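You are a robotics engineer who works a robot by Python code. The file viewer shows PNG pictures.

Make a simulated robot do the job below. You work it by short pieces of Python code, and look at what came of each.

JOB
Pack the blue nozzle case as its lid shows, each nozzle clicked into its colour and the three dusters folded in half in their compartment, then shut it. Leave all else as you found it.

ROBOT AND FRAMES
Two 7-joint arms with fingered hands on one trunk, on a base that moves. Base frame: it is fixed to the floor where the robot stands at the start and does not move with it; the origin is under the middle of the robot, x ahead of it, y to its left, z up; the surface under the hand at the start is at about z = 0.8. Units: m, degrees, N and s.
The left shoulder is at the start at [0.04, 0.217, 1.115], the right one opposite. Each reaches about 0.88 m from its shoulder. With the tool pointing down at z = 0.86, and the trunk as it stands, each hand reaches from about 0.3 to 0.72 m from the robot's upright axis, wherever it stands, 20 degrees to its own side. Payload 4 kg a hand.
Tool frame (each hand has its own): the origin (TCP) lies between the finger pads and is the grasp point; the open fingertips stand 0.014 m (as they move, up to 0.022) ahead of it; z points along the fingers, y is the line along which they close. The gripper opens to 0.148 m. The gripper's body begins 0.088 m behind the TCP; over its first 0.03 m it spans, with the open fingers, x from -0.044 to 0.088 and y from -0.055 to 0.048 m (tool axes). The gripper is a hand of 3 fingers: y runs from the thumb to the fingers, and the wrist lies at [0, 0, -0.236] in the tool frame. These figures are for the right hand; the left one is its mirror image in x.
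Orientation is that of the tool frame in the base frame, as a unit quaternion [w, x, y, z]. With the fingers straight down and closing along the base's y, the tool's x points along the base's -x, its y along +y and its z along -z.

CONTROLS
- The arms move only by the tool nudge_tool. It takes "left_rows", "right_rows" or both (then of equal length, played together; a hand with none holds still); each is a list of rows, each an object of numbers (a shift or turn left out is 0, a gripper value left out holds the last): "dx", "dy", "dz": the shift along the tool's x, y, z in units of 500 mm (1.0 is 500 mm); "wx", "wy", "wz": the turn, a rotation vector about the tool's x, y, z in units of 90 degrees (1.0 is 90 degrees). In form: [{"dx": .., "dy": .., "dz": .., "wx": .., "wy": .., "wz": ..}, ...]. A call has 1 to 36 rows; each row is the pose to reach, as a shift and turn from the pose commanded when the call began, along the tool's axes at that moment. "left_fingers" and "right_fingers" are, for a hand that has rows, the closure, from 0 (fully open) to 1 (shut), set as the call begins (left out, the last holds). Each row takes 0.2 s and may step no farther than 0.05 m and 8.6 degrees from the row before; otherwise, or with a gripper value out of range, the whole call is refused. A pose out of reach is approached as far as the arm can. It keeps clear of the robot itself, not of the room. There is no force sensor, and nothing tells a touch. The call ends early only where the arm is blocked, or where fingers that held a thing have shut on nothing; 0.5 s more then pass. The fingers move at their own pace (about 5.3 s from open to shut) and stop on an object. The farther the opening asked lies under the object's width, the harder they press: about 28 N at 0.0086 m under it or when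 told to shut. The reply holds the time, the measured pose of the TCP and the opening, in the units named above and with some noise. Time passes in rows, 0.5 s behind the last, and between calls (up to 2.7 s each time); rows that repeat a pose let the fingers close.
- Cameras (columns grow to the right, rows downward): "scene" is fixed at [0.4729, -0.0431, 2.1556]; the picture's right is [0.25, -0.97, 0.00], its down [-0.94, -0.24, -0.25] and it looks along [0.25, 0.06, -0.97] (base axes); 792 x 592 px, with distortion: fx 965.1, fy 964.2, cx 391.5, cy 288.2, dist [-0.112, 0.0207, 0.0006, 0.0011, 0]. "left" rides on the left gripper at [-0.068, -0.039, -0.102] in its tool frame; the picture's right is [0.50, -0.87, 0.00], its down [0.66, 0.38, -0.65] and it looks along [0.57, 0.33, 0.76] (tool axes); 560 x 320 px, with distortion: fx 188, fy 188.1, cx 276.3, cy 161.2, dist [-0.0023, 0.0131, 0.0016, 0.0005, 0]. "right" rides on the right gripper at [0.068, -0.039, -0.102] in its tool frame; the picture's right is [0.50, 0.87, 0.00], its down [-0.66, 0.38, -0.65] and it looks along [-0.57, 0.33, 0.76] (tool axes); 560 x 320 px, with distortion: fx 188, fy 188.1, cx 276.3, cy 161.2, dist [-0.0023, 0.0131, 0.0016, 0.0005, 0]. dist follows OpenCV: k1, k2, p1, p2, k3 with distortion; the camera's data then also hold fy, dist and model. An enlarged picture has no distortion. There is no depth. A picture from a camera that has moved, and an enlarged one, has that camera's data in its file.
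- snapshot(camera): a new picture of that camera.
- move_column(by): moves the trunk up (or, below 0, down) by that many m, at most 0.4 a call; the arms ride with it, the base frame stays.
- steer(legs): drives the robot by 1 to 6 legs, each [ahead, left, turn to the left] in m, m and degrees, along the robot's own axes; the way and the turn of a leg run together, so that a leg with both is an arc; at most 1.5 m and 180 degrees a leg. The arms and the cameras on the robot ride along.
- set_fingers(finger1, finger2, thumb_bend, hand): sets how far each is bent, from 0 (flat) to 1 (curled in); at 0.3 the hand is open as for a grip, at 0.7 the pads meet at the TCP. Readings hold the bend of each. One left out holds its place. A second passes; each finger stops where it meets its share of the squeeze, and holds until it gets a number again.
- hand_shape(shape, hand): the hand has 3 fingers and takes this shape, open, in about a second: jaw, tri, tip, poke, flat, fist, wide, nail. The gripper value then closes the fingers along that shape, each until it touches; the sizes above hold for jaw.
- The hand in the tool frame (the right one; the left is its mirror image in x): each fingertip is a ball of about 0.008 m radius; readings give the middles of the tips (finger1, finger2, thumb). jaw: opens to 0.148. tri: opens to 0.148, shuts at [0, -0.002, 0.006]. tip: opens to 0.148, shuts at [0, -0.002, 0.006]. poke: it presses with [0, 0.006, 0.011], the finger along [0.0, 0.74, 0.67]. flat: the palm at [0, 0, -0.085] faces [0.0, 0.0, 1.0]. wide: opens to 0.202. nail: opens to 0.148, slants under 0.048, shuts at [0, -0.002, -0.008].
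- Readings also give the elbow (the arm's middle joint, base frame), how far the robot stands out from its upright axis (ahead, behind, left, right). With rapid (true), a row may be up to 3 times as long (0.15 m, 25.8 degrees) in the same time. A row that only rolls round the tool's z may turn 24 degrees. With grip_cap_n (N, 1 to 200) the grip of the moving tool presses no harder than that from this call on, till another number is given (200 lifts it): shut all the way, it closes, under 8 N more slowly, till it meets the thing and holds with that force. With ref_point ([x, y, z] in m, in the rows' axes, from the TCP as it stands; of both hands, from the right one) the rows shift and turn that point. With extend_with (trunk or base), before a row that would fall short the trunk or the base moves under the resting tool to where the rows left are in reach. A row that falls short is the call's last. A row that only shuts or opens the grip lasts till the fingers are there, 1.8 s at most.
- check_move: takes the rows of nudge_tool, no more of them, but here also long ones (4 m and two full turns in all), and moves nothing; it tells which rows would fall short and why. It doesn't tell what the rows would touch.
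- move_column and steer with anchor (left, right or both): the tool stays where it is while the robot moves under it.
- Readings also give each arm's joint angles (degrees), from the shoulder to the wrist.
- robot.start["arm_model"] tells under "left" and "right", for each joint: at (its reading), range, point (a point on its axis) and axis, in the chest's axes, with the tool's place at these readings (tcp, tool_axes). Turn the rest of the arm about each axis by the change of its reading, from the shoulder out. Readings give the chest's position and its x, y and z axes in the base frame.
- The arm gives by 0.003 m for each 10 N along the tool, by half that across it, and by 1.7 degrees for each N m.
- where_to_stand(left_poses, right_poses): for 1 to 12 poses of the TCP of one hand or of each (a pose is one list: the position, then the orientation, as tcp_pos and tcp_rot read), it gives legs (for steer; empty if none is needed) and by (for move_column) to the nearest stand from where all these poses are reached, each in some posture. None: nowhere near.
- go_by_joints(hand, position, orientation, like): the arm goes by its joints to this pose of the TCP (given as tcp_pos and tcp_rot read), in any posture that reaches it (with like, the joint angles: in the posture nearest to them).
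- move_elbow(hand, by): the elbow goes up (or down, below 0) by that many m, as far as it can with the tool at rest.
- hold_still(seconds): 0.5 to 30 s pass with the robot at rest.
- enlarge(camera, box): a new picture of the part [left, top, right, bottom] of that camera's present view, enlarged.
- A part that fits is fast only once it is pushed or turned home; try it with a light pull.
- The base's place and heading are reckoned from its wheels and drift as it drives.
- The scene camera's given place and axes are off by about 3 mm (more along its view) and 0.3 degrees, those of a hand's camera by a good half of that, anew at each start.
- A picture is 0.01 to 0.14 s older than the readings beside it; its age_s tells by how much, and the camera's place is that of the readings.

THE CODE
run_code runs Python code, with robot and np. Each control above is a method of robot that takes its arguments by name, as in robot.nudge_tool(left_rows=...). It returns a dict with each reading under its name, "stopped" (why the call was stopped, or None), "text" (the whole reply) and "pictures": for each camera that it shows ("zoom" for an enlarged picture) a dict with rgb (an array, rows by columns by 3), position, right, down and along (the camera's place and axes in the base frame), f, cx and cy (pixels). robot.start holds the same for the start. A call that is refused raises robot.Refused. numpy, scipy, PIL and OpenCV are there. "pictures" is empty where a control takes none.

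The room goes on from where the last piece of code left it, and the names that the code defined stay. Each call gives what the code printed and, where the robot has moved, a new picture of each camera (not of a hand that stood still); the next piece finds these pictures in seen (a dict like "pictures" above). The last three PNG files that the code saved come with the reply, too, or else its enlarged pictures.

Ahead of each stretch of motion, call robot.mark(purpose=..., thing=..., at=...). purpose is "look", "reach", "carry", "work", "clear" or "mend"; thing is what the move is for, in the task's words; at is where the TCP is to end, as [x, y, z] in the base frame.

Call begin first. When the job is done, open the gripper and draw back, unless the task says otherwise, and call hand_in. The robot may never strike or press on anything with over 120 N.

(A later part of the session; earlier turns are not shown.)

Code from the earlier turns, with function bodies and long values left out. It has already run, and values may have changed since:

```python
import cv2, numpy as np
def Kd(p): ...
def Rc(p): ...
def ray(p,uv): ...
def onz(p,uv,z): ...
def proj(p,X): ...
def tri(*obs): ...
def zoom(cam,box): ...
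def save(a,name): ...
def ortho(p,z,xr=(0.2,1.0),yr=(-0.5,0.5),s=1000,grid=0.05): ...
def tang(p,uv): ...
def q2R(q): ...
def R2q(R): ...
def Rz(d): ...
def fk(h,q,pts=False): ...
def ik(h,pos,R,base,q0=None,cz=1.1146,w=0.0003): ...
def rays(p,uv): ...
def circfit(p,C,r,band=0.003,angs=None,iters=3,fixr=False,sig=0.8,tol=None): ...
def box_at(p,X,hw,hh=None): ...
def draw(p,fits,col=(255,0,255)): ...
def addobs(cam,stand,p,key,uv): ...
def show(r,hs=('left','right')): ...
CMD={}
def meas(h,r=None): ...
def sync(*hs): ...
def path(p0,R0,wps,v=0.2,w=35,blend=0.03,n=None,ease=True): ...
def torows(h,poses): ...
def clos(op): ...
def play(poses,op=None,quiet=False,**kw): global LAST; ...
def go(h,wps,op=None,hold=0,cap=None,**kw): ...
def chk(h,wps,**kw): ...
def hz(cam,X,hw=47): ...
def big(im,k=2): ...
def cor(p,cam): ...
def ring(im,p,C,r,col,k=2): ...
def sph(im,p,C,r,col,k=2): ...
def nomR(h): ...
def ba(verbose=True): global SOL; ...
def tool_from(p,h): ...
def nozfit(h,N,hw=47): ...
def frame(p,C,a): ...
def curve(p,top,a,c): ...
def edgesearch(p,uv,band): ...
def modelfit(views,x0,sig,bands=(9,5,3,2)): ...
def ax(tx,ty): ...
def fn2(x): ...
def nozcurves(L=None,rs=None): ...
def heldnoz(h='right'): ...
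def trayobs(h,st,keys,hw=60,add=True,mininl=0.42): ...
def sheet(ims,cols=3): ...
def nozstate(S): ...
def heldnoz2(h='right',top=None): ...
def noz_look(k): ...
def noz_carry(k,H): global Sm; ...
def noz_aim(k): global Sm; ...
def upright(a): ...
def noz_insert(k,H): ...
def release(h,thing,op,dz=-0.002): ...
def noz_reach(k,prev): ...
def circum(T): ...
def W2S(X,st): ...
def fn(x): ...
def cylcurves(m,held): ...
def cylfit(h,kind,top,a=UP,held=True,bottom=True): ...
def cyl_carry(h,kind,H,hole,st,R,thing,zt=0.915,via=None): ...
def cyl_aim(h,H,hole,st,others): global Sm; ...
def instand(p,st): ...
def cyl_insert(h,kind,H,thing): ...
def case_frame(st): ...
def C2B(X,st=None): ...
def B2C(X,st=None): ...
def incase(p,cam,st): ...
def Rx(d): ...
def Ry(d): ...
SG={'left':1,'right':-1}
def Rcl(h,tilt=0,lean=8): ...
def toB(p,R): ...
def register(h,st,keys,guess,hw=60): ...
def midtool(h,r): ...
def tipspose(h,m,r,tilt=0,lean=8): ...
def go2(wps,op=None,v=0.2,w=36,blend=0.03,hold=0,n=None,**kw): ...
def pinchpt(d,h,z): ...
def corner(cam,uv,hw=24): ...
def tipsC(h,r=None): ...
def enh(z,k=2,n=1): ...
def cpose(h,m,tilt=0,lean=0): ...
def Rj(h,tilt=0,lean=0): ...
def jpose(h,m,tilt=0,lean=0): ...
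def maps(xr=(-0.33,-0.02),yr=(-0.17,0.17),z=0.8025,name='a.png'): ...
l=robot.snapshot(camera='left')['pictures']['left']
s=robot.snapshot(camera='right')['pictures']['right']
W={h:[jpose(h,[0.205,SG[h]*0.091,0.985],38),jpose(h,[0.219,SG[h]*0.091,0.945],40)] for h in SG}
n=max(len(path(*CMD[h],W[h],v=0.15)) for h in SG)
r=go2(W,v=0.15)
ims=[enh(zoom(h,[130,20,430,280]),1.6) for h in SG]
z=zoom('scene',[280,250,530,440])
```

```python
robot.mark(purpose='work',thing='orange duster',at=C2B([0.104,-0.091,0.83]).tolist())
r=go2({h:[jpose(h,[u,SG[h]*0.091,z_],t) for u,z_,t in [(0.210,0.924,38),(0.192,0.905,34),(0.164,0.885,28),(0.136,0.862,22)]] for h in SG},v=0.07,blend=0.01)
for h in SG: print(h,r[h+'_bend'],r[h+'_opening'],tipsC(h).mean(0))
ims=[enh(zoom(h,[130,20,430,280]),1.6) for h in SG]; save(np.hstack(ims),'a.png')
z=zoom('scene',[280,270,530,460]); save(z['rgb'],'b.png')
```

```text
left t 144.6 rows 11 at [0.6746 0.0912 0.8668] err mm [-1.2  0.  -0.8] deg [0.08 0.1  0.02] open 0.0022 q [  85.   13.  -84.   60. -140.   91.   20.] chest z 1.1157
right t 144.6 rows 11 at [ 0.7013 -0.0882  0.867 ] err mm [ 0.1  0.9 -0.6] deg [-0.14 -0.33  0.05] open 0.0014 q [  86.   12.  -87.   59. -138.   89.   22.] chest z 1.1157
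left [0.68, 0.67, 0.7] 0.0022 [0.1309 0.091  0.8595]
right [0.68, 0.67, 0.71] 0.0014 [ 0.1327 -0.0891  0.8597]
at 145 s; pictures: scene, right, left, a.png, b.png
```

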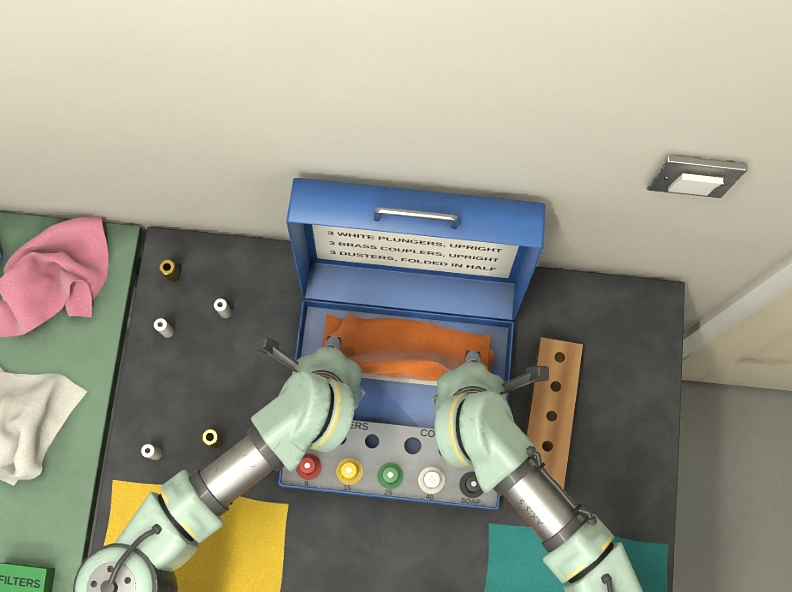

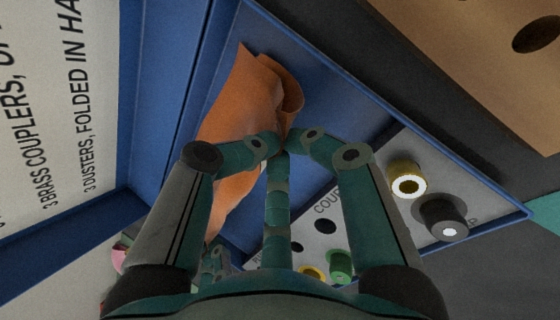

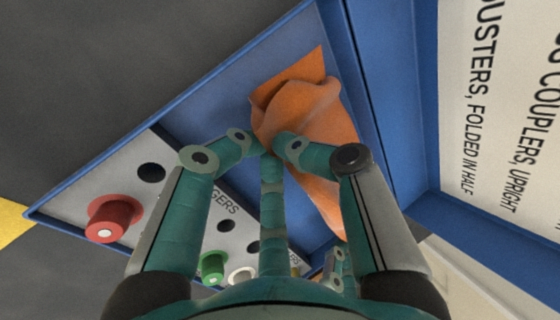

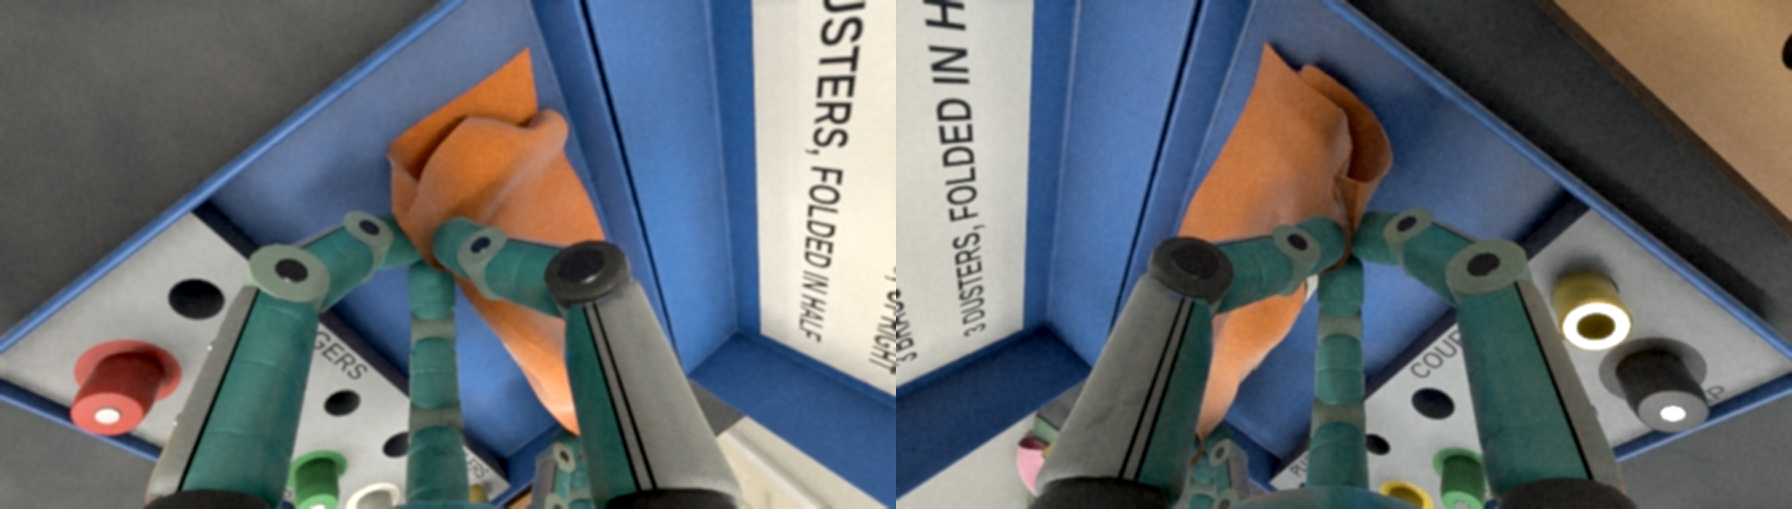

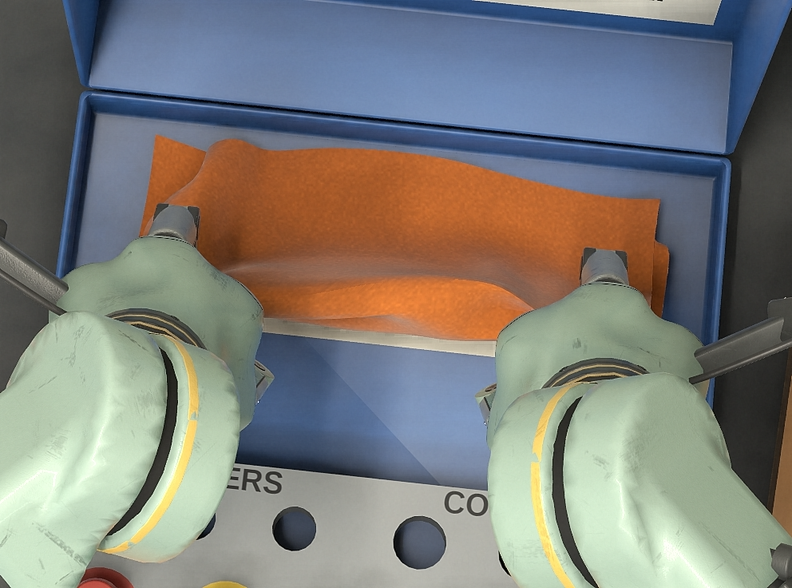

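```python
save(np.hstack([enh(zoom('left',[235,30,355,150]),2),enh(zoom('right',[205,30,325,150]),2)]),'a.png')
save(np.hstack([enh(zoom('scene',[305,300,385,360]),1),enh(zoom('scene',[440,318,520,378]),1)]),'b.png')
sc=robot.snapshot(camera='scene')['pictures']['scene']; z=zoom('scene',[280,270,530,460])
save(ortho(incase(z,'scene',0),0.808,xr=(0.03,0.26),yr=(-0.17,0.17),s=3000),'c.png')
```

```text
at 145 s; pictures: b.png, c.png
```

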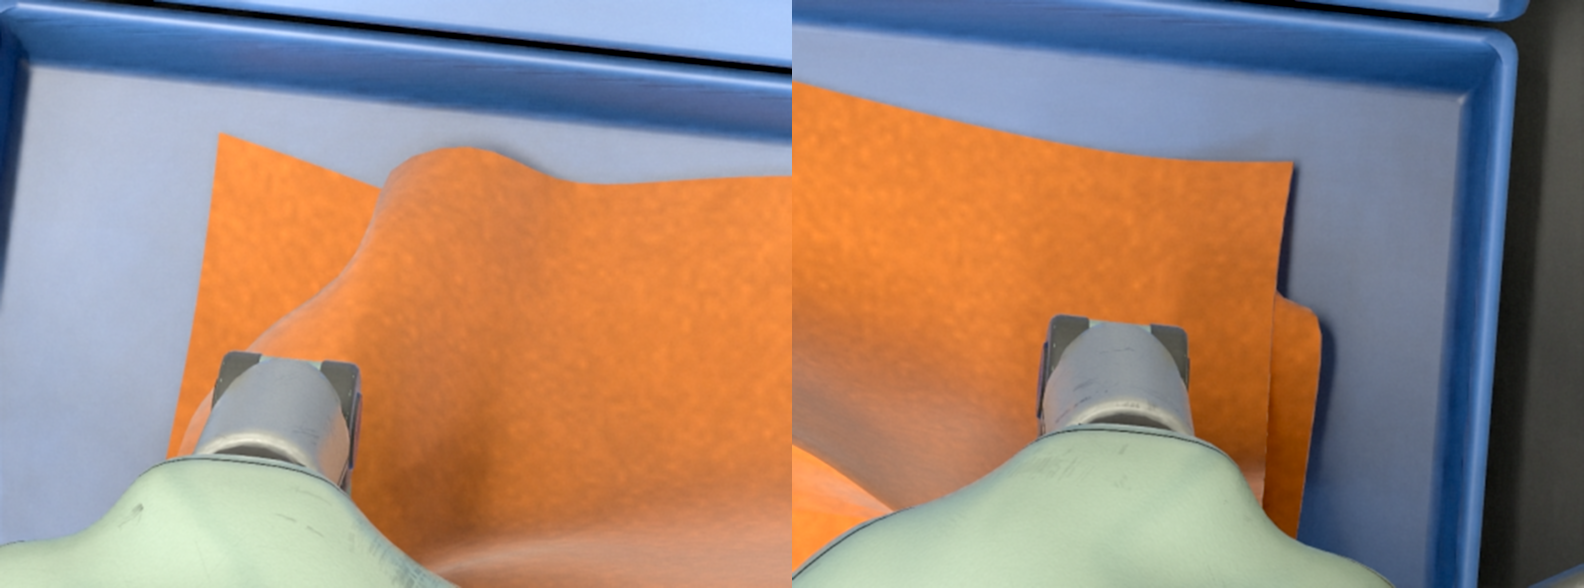

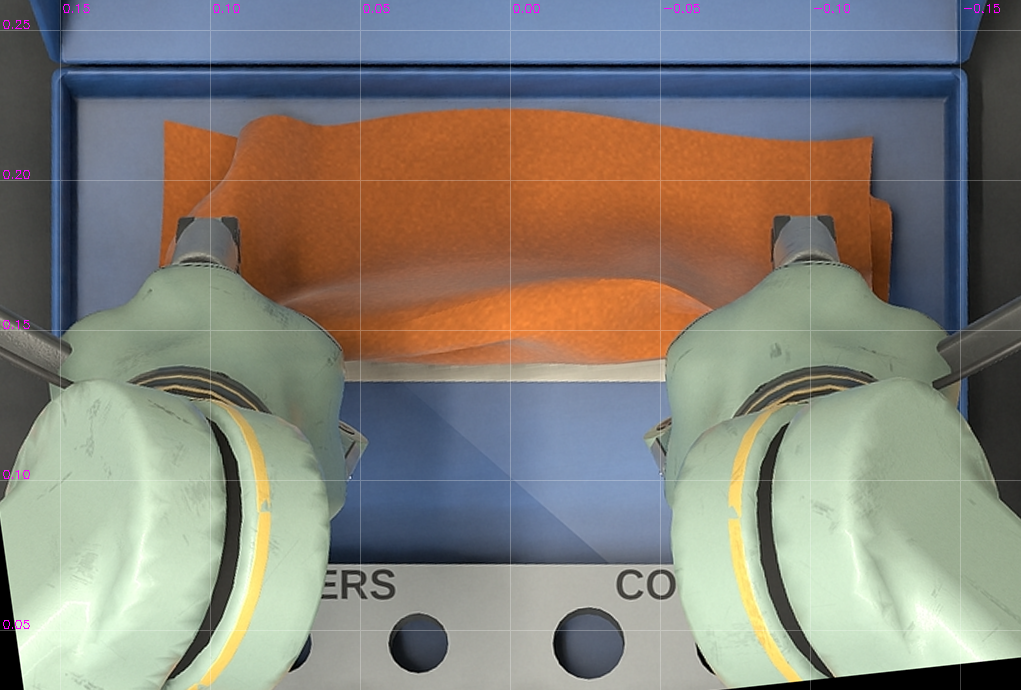

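```python
robot.mark(purpose='mend',thing='orange duster',at=C2B([0.208,-0.091,0.95]).tolist())
r=go2({h:[jpose(h,[u,SG[h]*0.092,z_],t) for u,z_,t in [(0.16,0.905,27),(0.19,0.935,32),(0.208,0.945,35)]] for h in SG},v=0.1,blend=0.015)
for h in SG: print(h,r[h+'_bend'],r[h+'_opening'],tipsC(h).mean(0))
zL=zoom('left',[190,70,330,170]); zR=zoom('right',[240,60,380,160]); zS=zoom('scene',[290,265,530,345])
save(np.hstack([enh(zL,1.5),enh(zR,1.5)]),'a.png'); save(big(zS['rgb']),'b.png'); print(zL['rgb'].shape,zS['rgb'].shape)
```

```text
left t 146.8 rows 8 at [0.7453 0.1016 0.949 ] err mm [-0.5 -0.4 -0.9] deg [0.37 0.31 0.18] open 0.0022 q [  90.    9.  -82.   48. -142.   82.   18.] chest z 1.1157
right t 146.8 rows 8 at [ 0.7713 -0.0794  0.9499] err mm [-0.2  0.8 -0. ] deg [ 0.01 -0.15  0.07] open 0.0014 q [  91.    8.  -84.   48. -139.   80.   20.] chest z 1.1157
left [0.68, 0.67, 0.7] 0.0022 [0.204  0.0915 0.9415]
right [0.68, 0.67, 0.71] 0.0014 [ 0.2049 -0.0901  0.9426]
(318, 560, 3) (588, 792, 3)
at 148 s; pictures: scene, right, left, a.png, b.png
```

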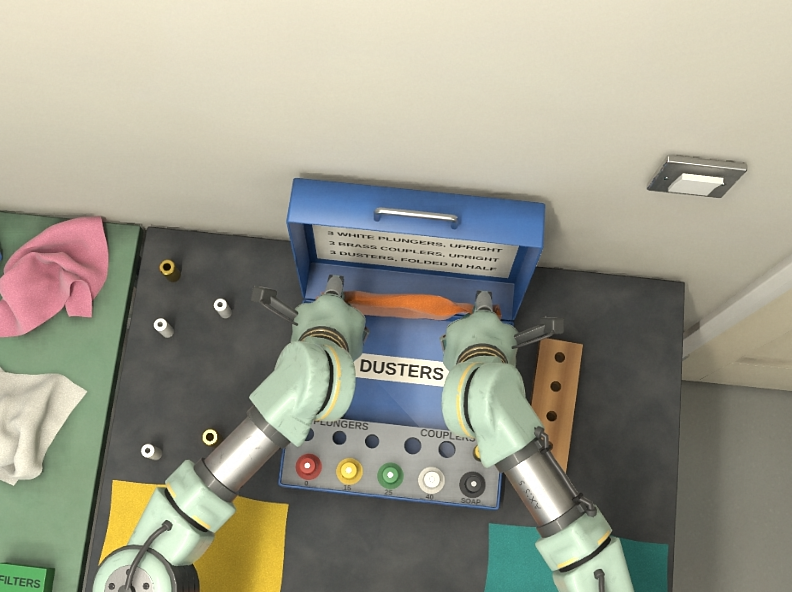

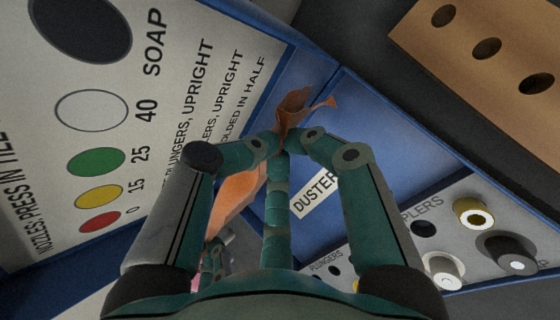

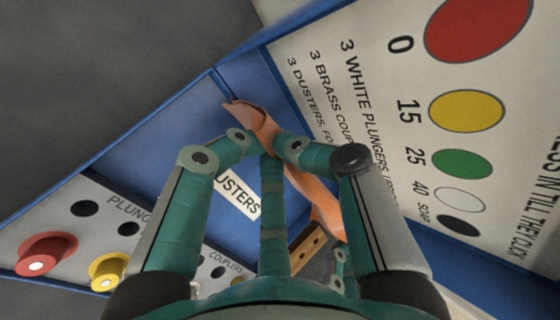

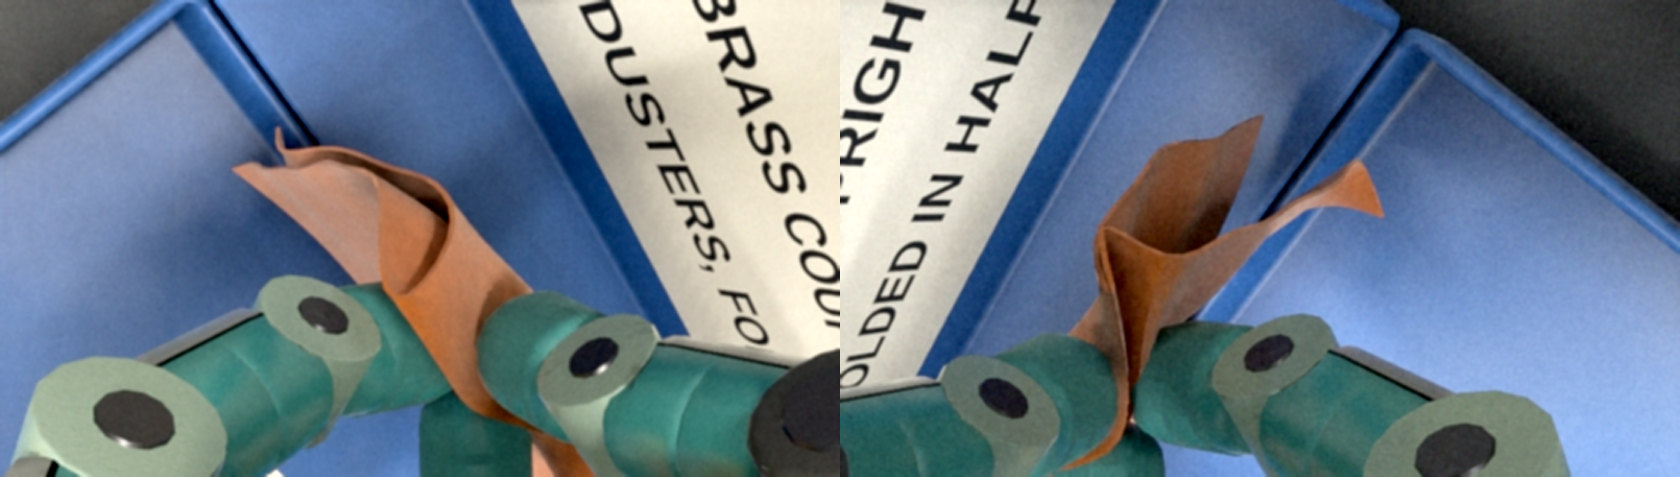

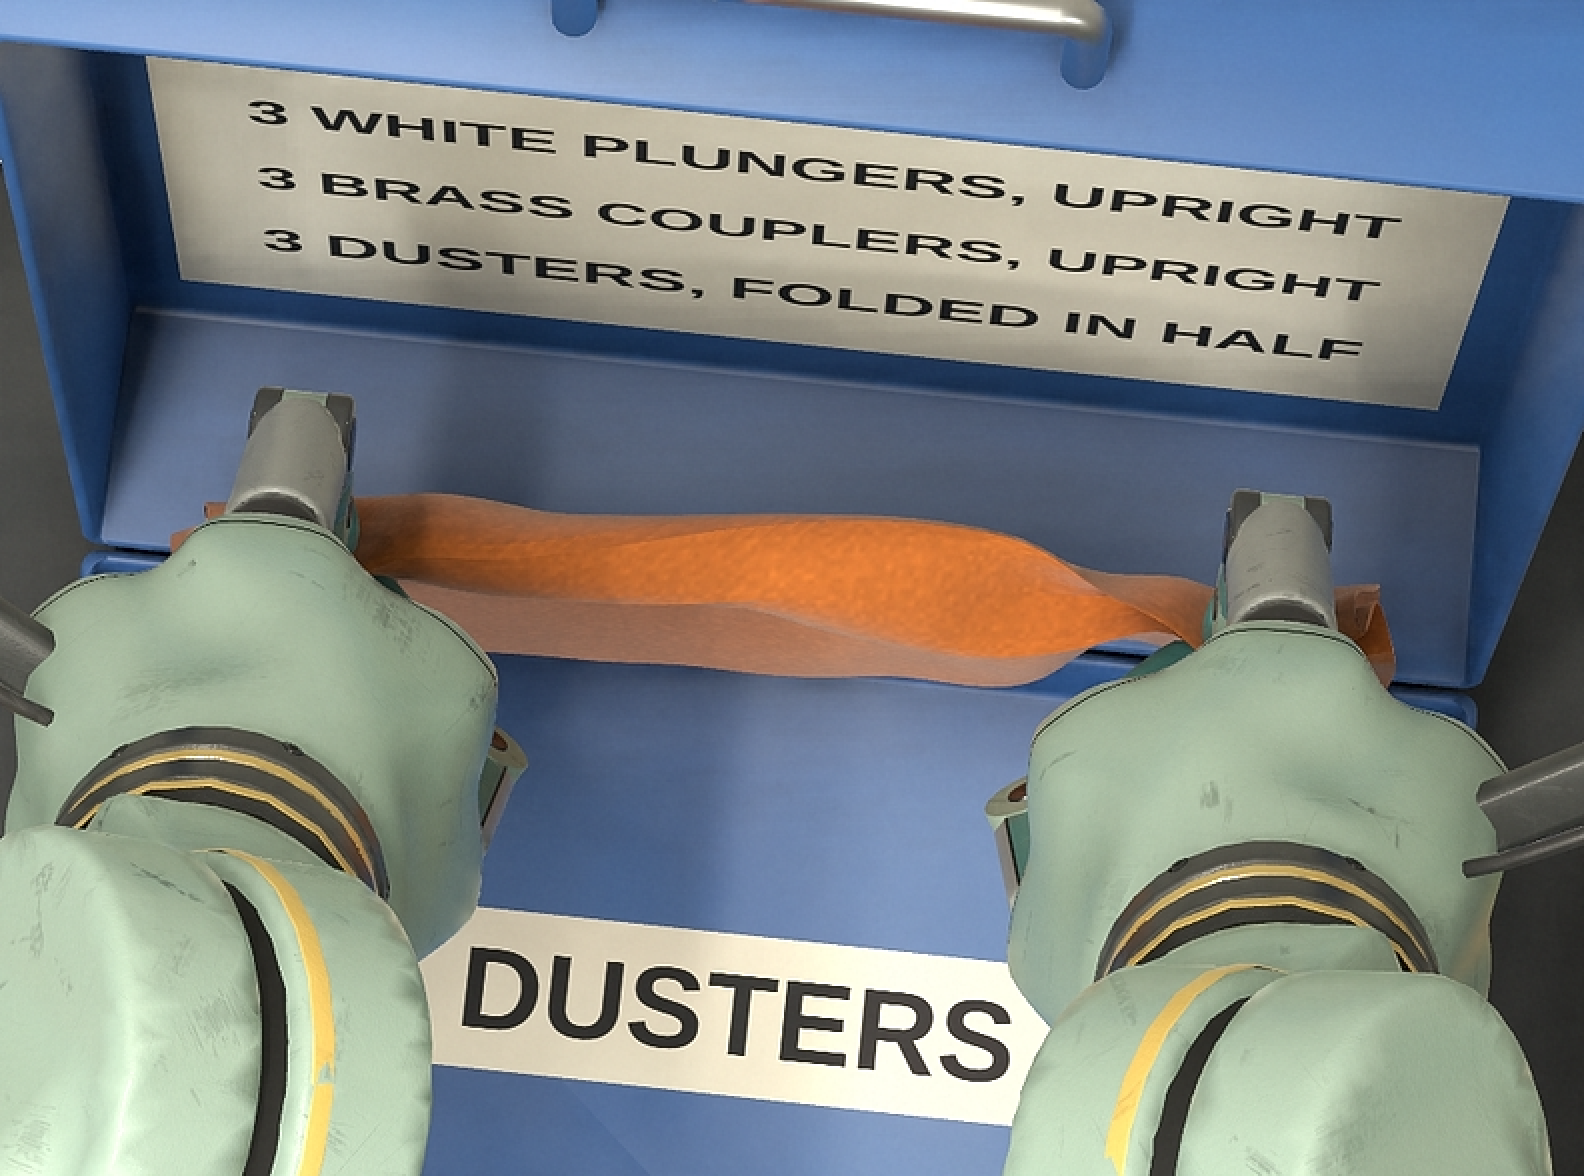

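```python
VV={'left':0.095,'right':-0.088}
W={h:[jpose(h,[u,VV[h],z_],t) for u,z_,t in [(0.214,0.964,38),(0.241,0.962,44),(0.240,0.949,44)]] for h in SG}
r=go2(W,v=0.07,blend=0.008)
zL=zoom('left',[190,70,330,170]); zR=zoom('right',[240,60,380,160]); save(np.hstack([enh(zL,1.5),enh(zR,1.5)]),'a.png')
for h in SG: print(h,tipsC(h).mean(0))
```

```text
left t 150.0 rows 7 at [0.7762 0.1086 0.9527] err mm [-0.2 -0.8 -0.6] deg [0.22 0.13 0.3 ] open 0.0022 q [  89.    9.  -84.   47. -144.   70.   26.] chest z 1.1155
right t 150.0 rows 7 at [ 0.8015 -0.0709  0.953 ] err mm [-0.4  1.  -0.3] deg [-0.01 -0.04  0.03] open 0.0014 q [  89.    7.  -84.   46. -145.   70.   26.] chest z 1.1155
left [0.2368 0.0941 0.9453]
right [ 0.2371 -0.0859  0.9458]
at 150 s; pictures: scene, right, left, a.png
```

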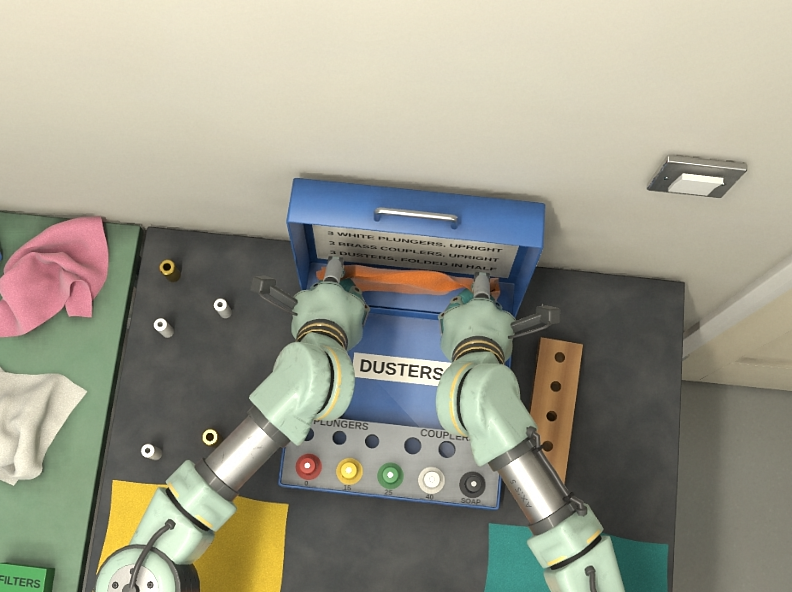

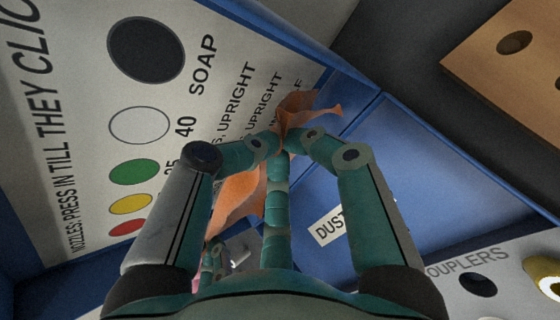

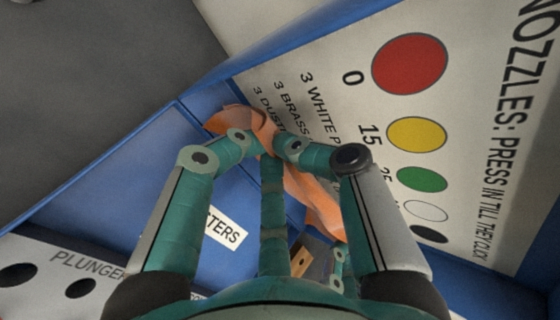

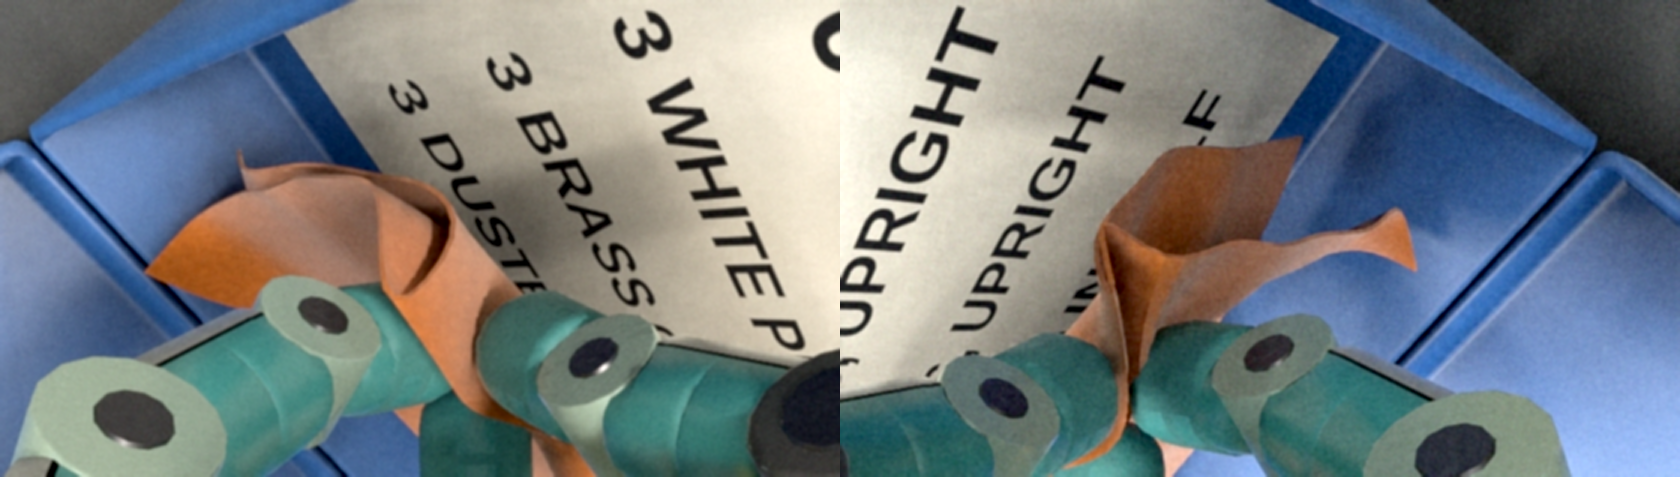

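```python
robot.mark(purpose='work',thing='orange duster',at=C2B([0.1,-0.088,0.83]).tolist())
W={'left':[jpose('left',[u,VV['left'],z_],t) for u,z_,t in [(0.230,0.947,42),(0.205,0.943,37),(0.175,0.928,31),(0.149,0.91,27),(0.128,0.889,22)]],
   'right':[jpose('right',[u,VV['right'],z_],t) for u,z_,t in [(0.232,0.937,42),(0.205,0.931,37),(0.175,0.918,31),(0.149,0.902,27),(0.128,0.883,22)]]}
r=go2(W,v=0.07,blend=0.01)
for h in SG: print(h,tipsC(h).mean(0))
def comp(name='c.png',z=0.81):
    zz=zoom('scene',[280,270,530,460]); save(ortho(incase(zz,'scene',0),z,xr=(0.03,0.26),yr=(-0.17,0.17),s=3000),name)
save(np.hstack([enh(zoom('left',[200,20,380,160]),1.5),enh(zoom('right',[180,20,360,160]),1.5)]),'a.png'); comp()
```

```text
left t 153.4 rows 12 at [0.6663 0.0936 0.8938] err mm [-1.1 -0.4 -0.8] deg [0.16 0.19 0.03] open 0.002 q [  90.   15.  -89.   63. -135.   91.   23.] chest z 1.1155
right t 153.4 rows 12 at [ 0.6919 -0.0865  0.8883] err mm [-1.   0.7 -0.3] deg [-0.18  0.    0.13] open 0.0014 q [  89.   14.  -88.   62. -136.   91.   24.] chest z 1.1155
left [0.123  0.0946 0.8865]
right [ 0.1236 -0.0861  0.8811]
at 153 s; pictures: scene, right, left, a.png, c.png
```

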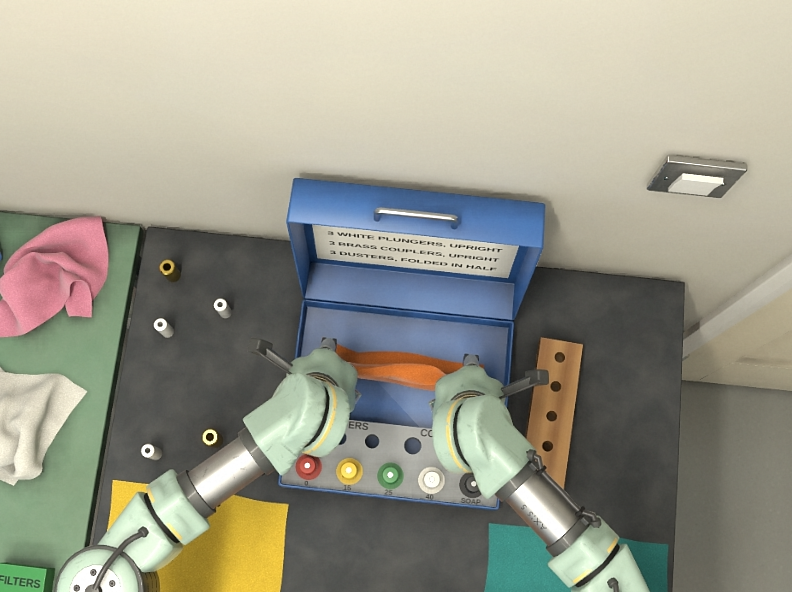

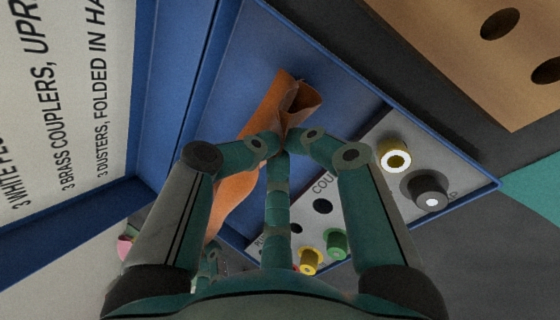

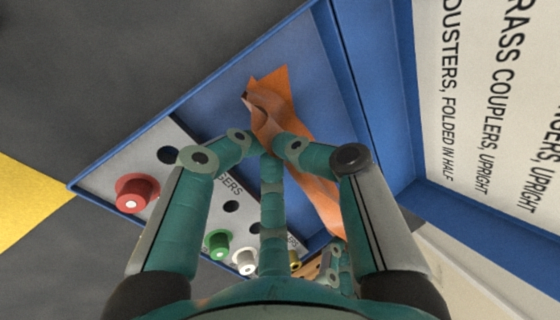

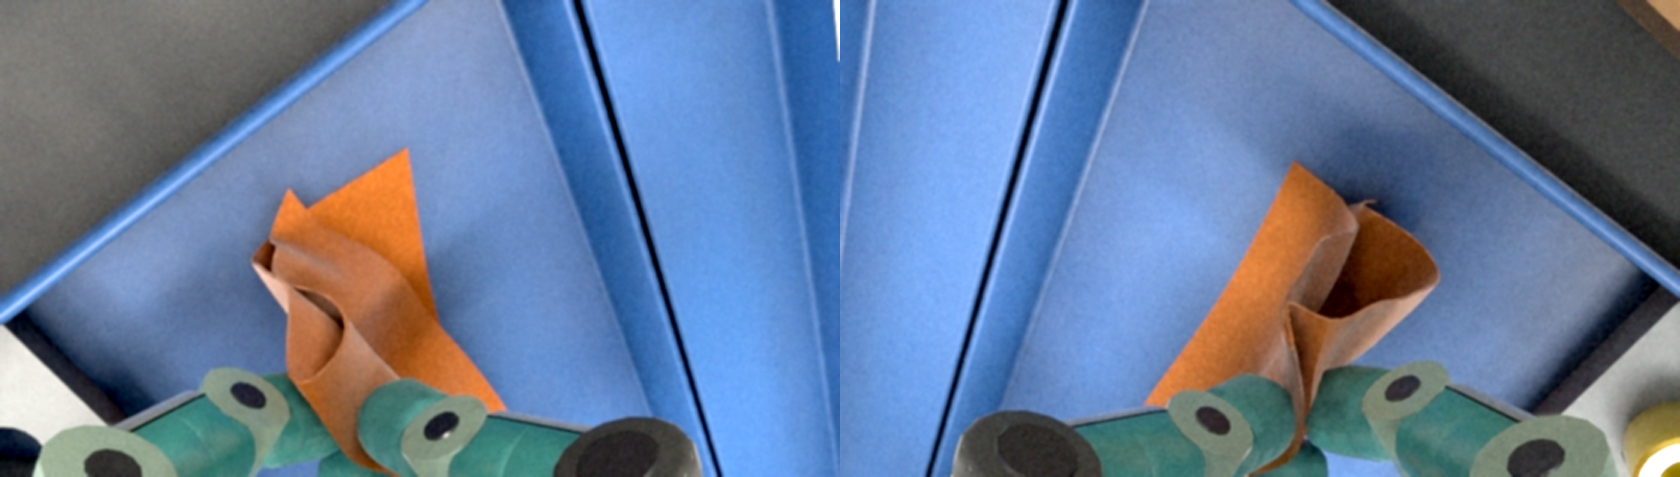

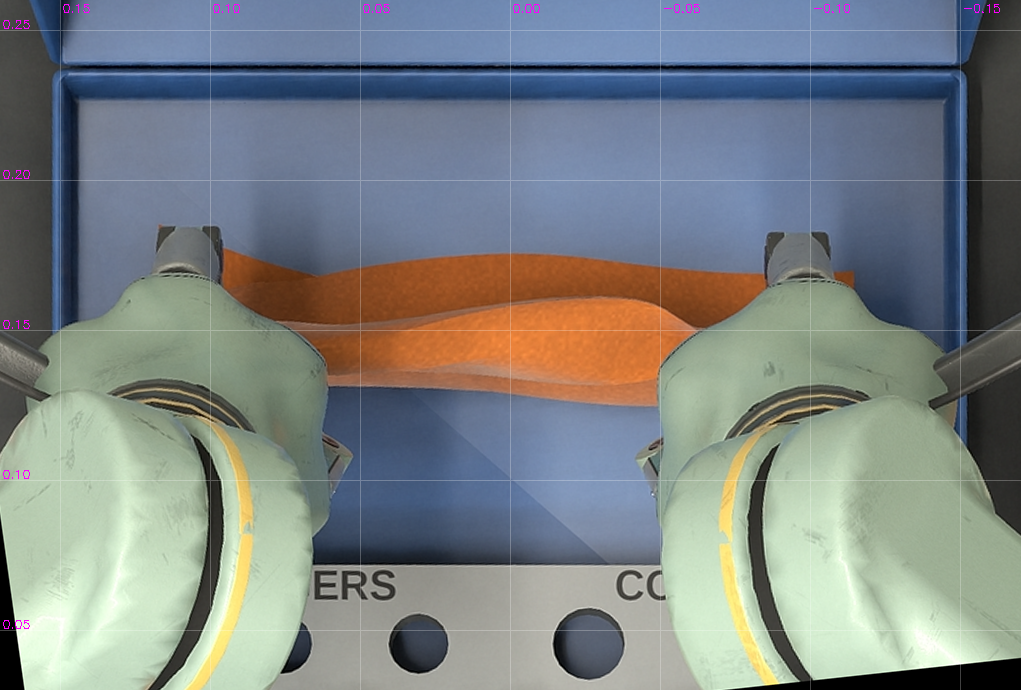

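```python
robot.mark(purpose='mend',thing='orange duster',at=C2B([0.203,-0.088,0.94]).tolist())
DZ={'left':0.003,'right':-0.003}
r=go2({h:[jpose(h,[u,VV[h],z_+DZ[h]],t) for u,z_,t in [(0.142,0.915,25),(0.165,0.938,28),(0.205,0.938,33)]] for h in SG},v=0.07,blend=0.012)
for h in SG: print(h,tipsC(h).mean(0))
zL=zoom('left',[190,70,330,170]); zR=zoom('right',[240,60,380,160]); save(np.hstack([enh(zL,1.5),enh(zR,1.5)]),'b.png')
robot.mark(purpose='work',thing='orange duster',at=C2B([0.1,-0.088,0.83]).tolist())
r=go2({h:[jpose(h,[u,VV[h],z_+DZ[h]],t) for u,z_,t in [(0.202,0.922,32),(0.185,0.909,29),(0.162,0.889,25),(0.136,0.864,21)]] for h in SG},v=0.07,blend=0.008)
for h in SG: print(h,tipsC(h).mean(0))
save(np.hstack([enh(zoom('left',[200,20,380,160]),1.5),enh(zoom('right',[180,20,360,160]),1.5)]),'a.png'); comp()
```

```text
left t 156.6 rows 10 at [0.7426 0.1041 0.945 ] err mm [-0.  -0.5 -1. ] deg [0.28 0.24 0.11] open 0.002 q [  92.    8.  -86.   45. -136.   80.   18.] chest z 1.1155
right t 156.6 rows 10 at [ 0.7678 -0.0758  0.9402] err mm [-0.3  0.8  0.2] deg [ 0.02 -0.02  0.19] open 0.0014 q [  91.    7.  -86.   44. -137.   80.   18.] chest z 1.1155
left [0.2014 0.0943 0.9375]
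right [ 0.2017 -0.086   0.9328]
left t 160.0 rows 10 at [0.6742 0.0945 0.8718] err mm [-1.2 -0.6 -0.8] deg [-0.13  0.49  0.05] open 0.002 q [  88.   13.  -89.   58. -133.   89.   21.] chest z 1.1155
right t 160.0 rows 10 at [ 0.7006 -0.0859  0.8667] err mm [-0.3  0.2  0.1] deg [0.13 0.09 0.18] open 0.0014 q [  87.   12.  -89.   57. -134.   88.   21.] chest z 1.1155
left [0.1308 0.0943 0.8645]
right [ 0.1322 -0.0866  0.8595]
at 160 s; pictures: scene, right, left, b.png, a.png, c.png
```

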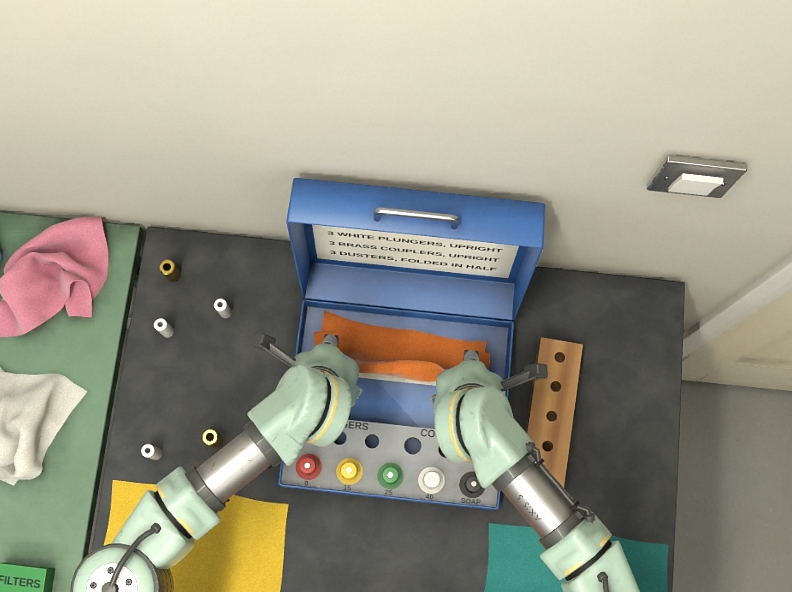

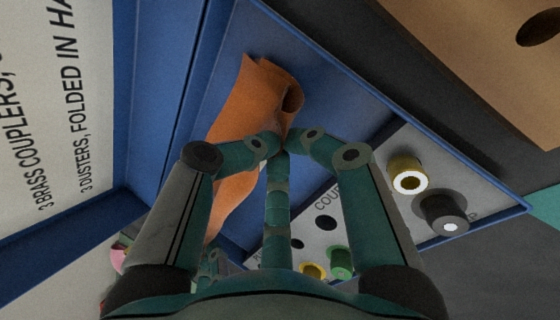

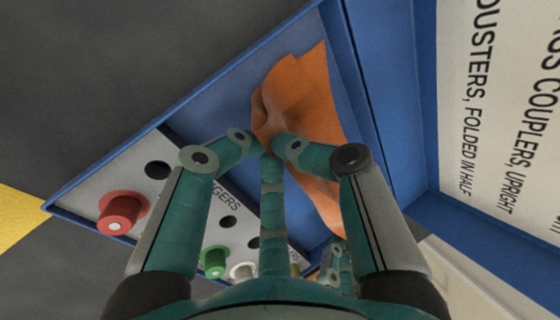

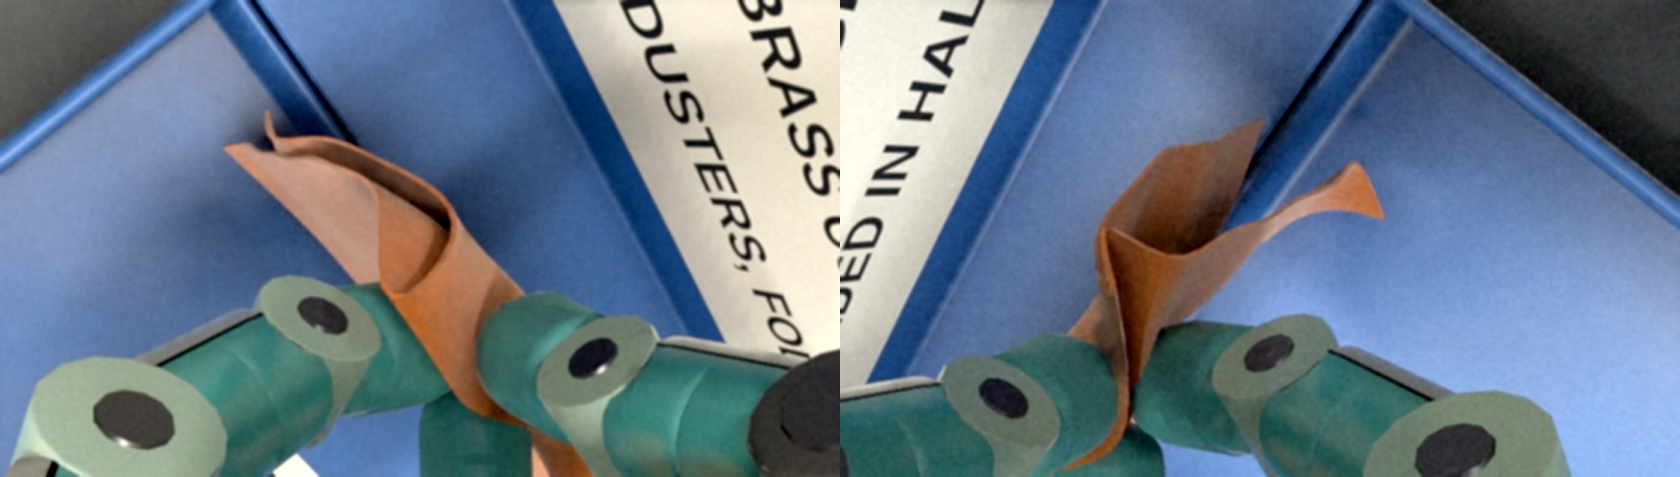

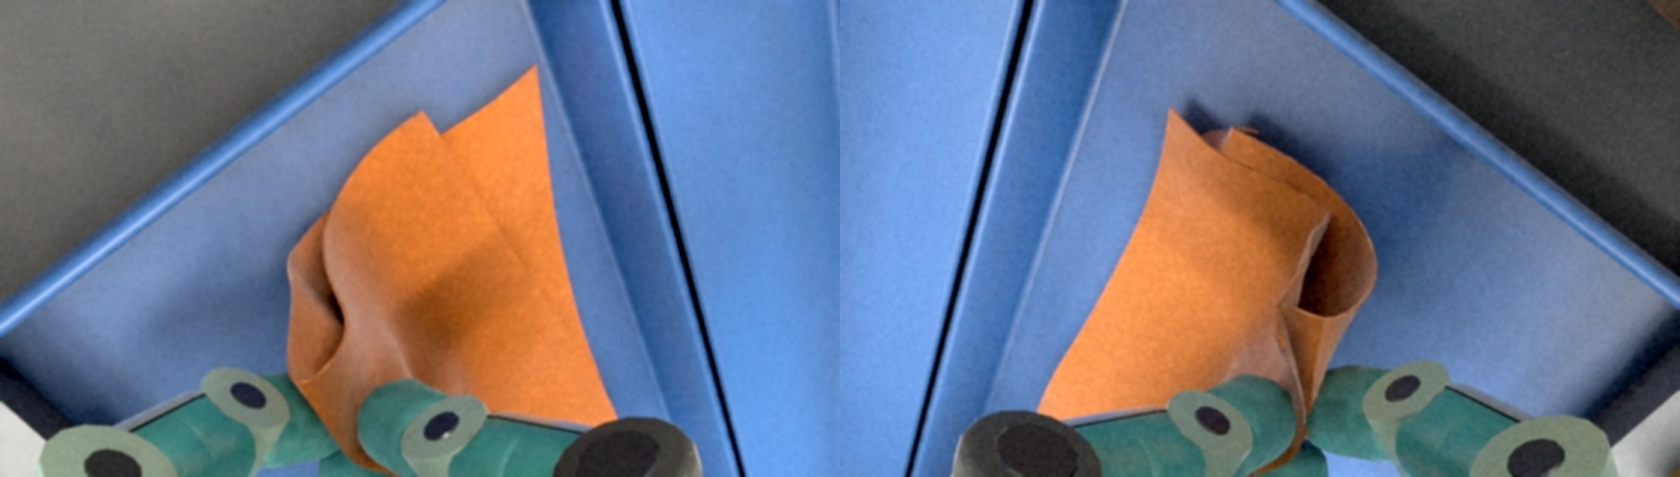

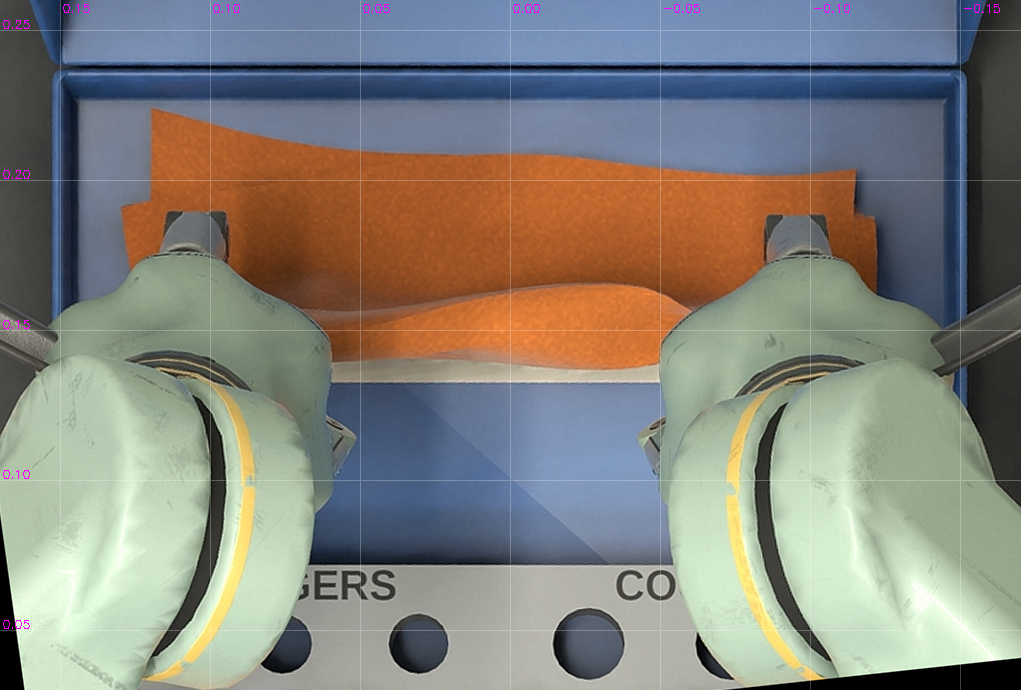

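```python
r=go2({h:[jpose(h,[u,VV[h],z_],t) for u,z_,t in [(0.116,0.842,16),(0.102,0.821,12)]] for h in SG},v=0.06,blend=0.008)
for h in SG: print(h,tipsC(h).mean(0))
save(np.hstack([enh(zoom('left',[200,20,380,180]),1.5),enh(zoom('right',[180,20,360,180]),1.5)]),'b.png')
robot.mark(purpose='clear',thing='orange duster',at=C2B([0.07,-0.088,0.9]).tolist())
for h in SG: r=robot.set_fingers(thumb_bend=0.3,hand=h); LAST=r; print(h,r['time_s'],r[h+'_bend'])
save(np.hstack([enh(zoom('left',[200,20,380,180]),1.5),enh(zoom('right',[180,20,360,180]),1.5)]),'a.png')
```

```text
left t 161.7 rows 7 at [0.6415 0.0904 0.8268] err mm [-1.1 -0.1 -0.1] deg [ 0.13  0.14 -0.01] open 0.002 q [  85.   13.  -91.   56. -129.   92.   18.] chest z 1.1155
right t 161.7 rows 7 at [ 0.6685 -0.0899  0.8268] err mm [ 0.4  0.8 -0.1] deg [-0.35 -0.07  0.02] open 0.0014 q [  85.   10.  -90.   54. -130.   92.   18.] chest z 1.1155
left [0.0968 0.0948 0.8199]
right [ 0.0985 -0.0864  0.82  ]
left 163.1 [0.68, 0.69, 0.34]
right 164.5 [0.68, 0.69, 0.33]
at 164 s; pictures: scene, right, left, b.png, a.png
```

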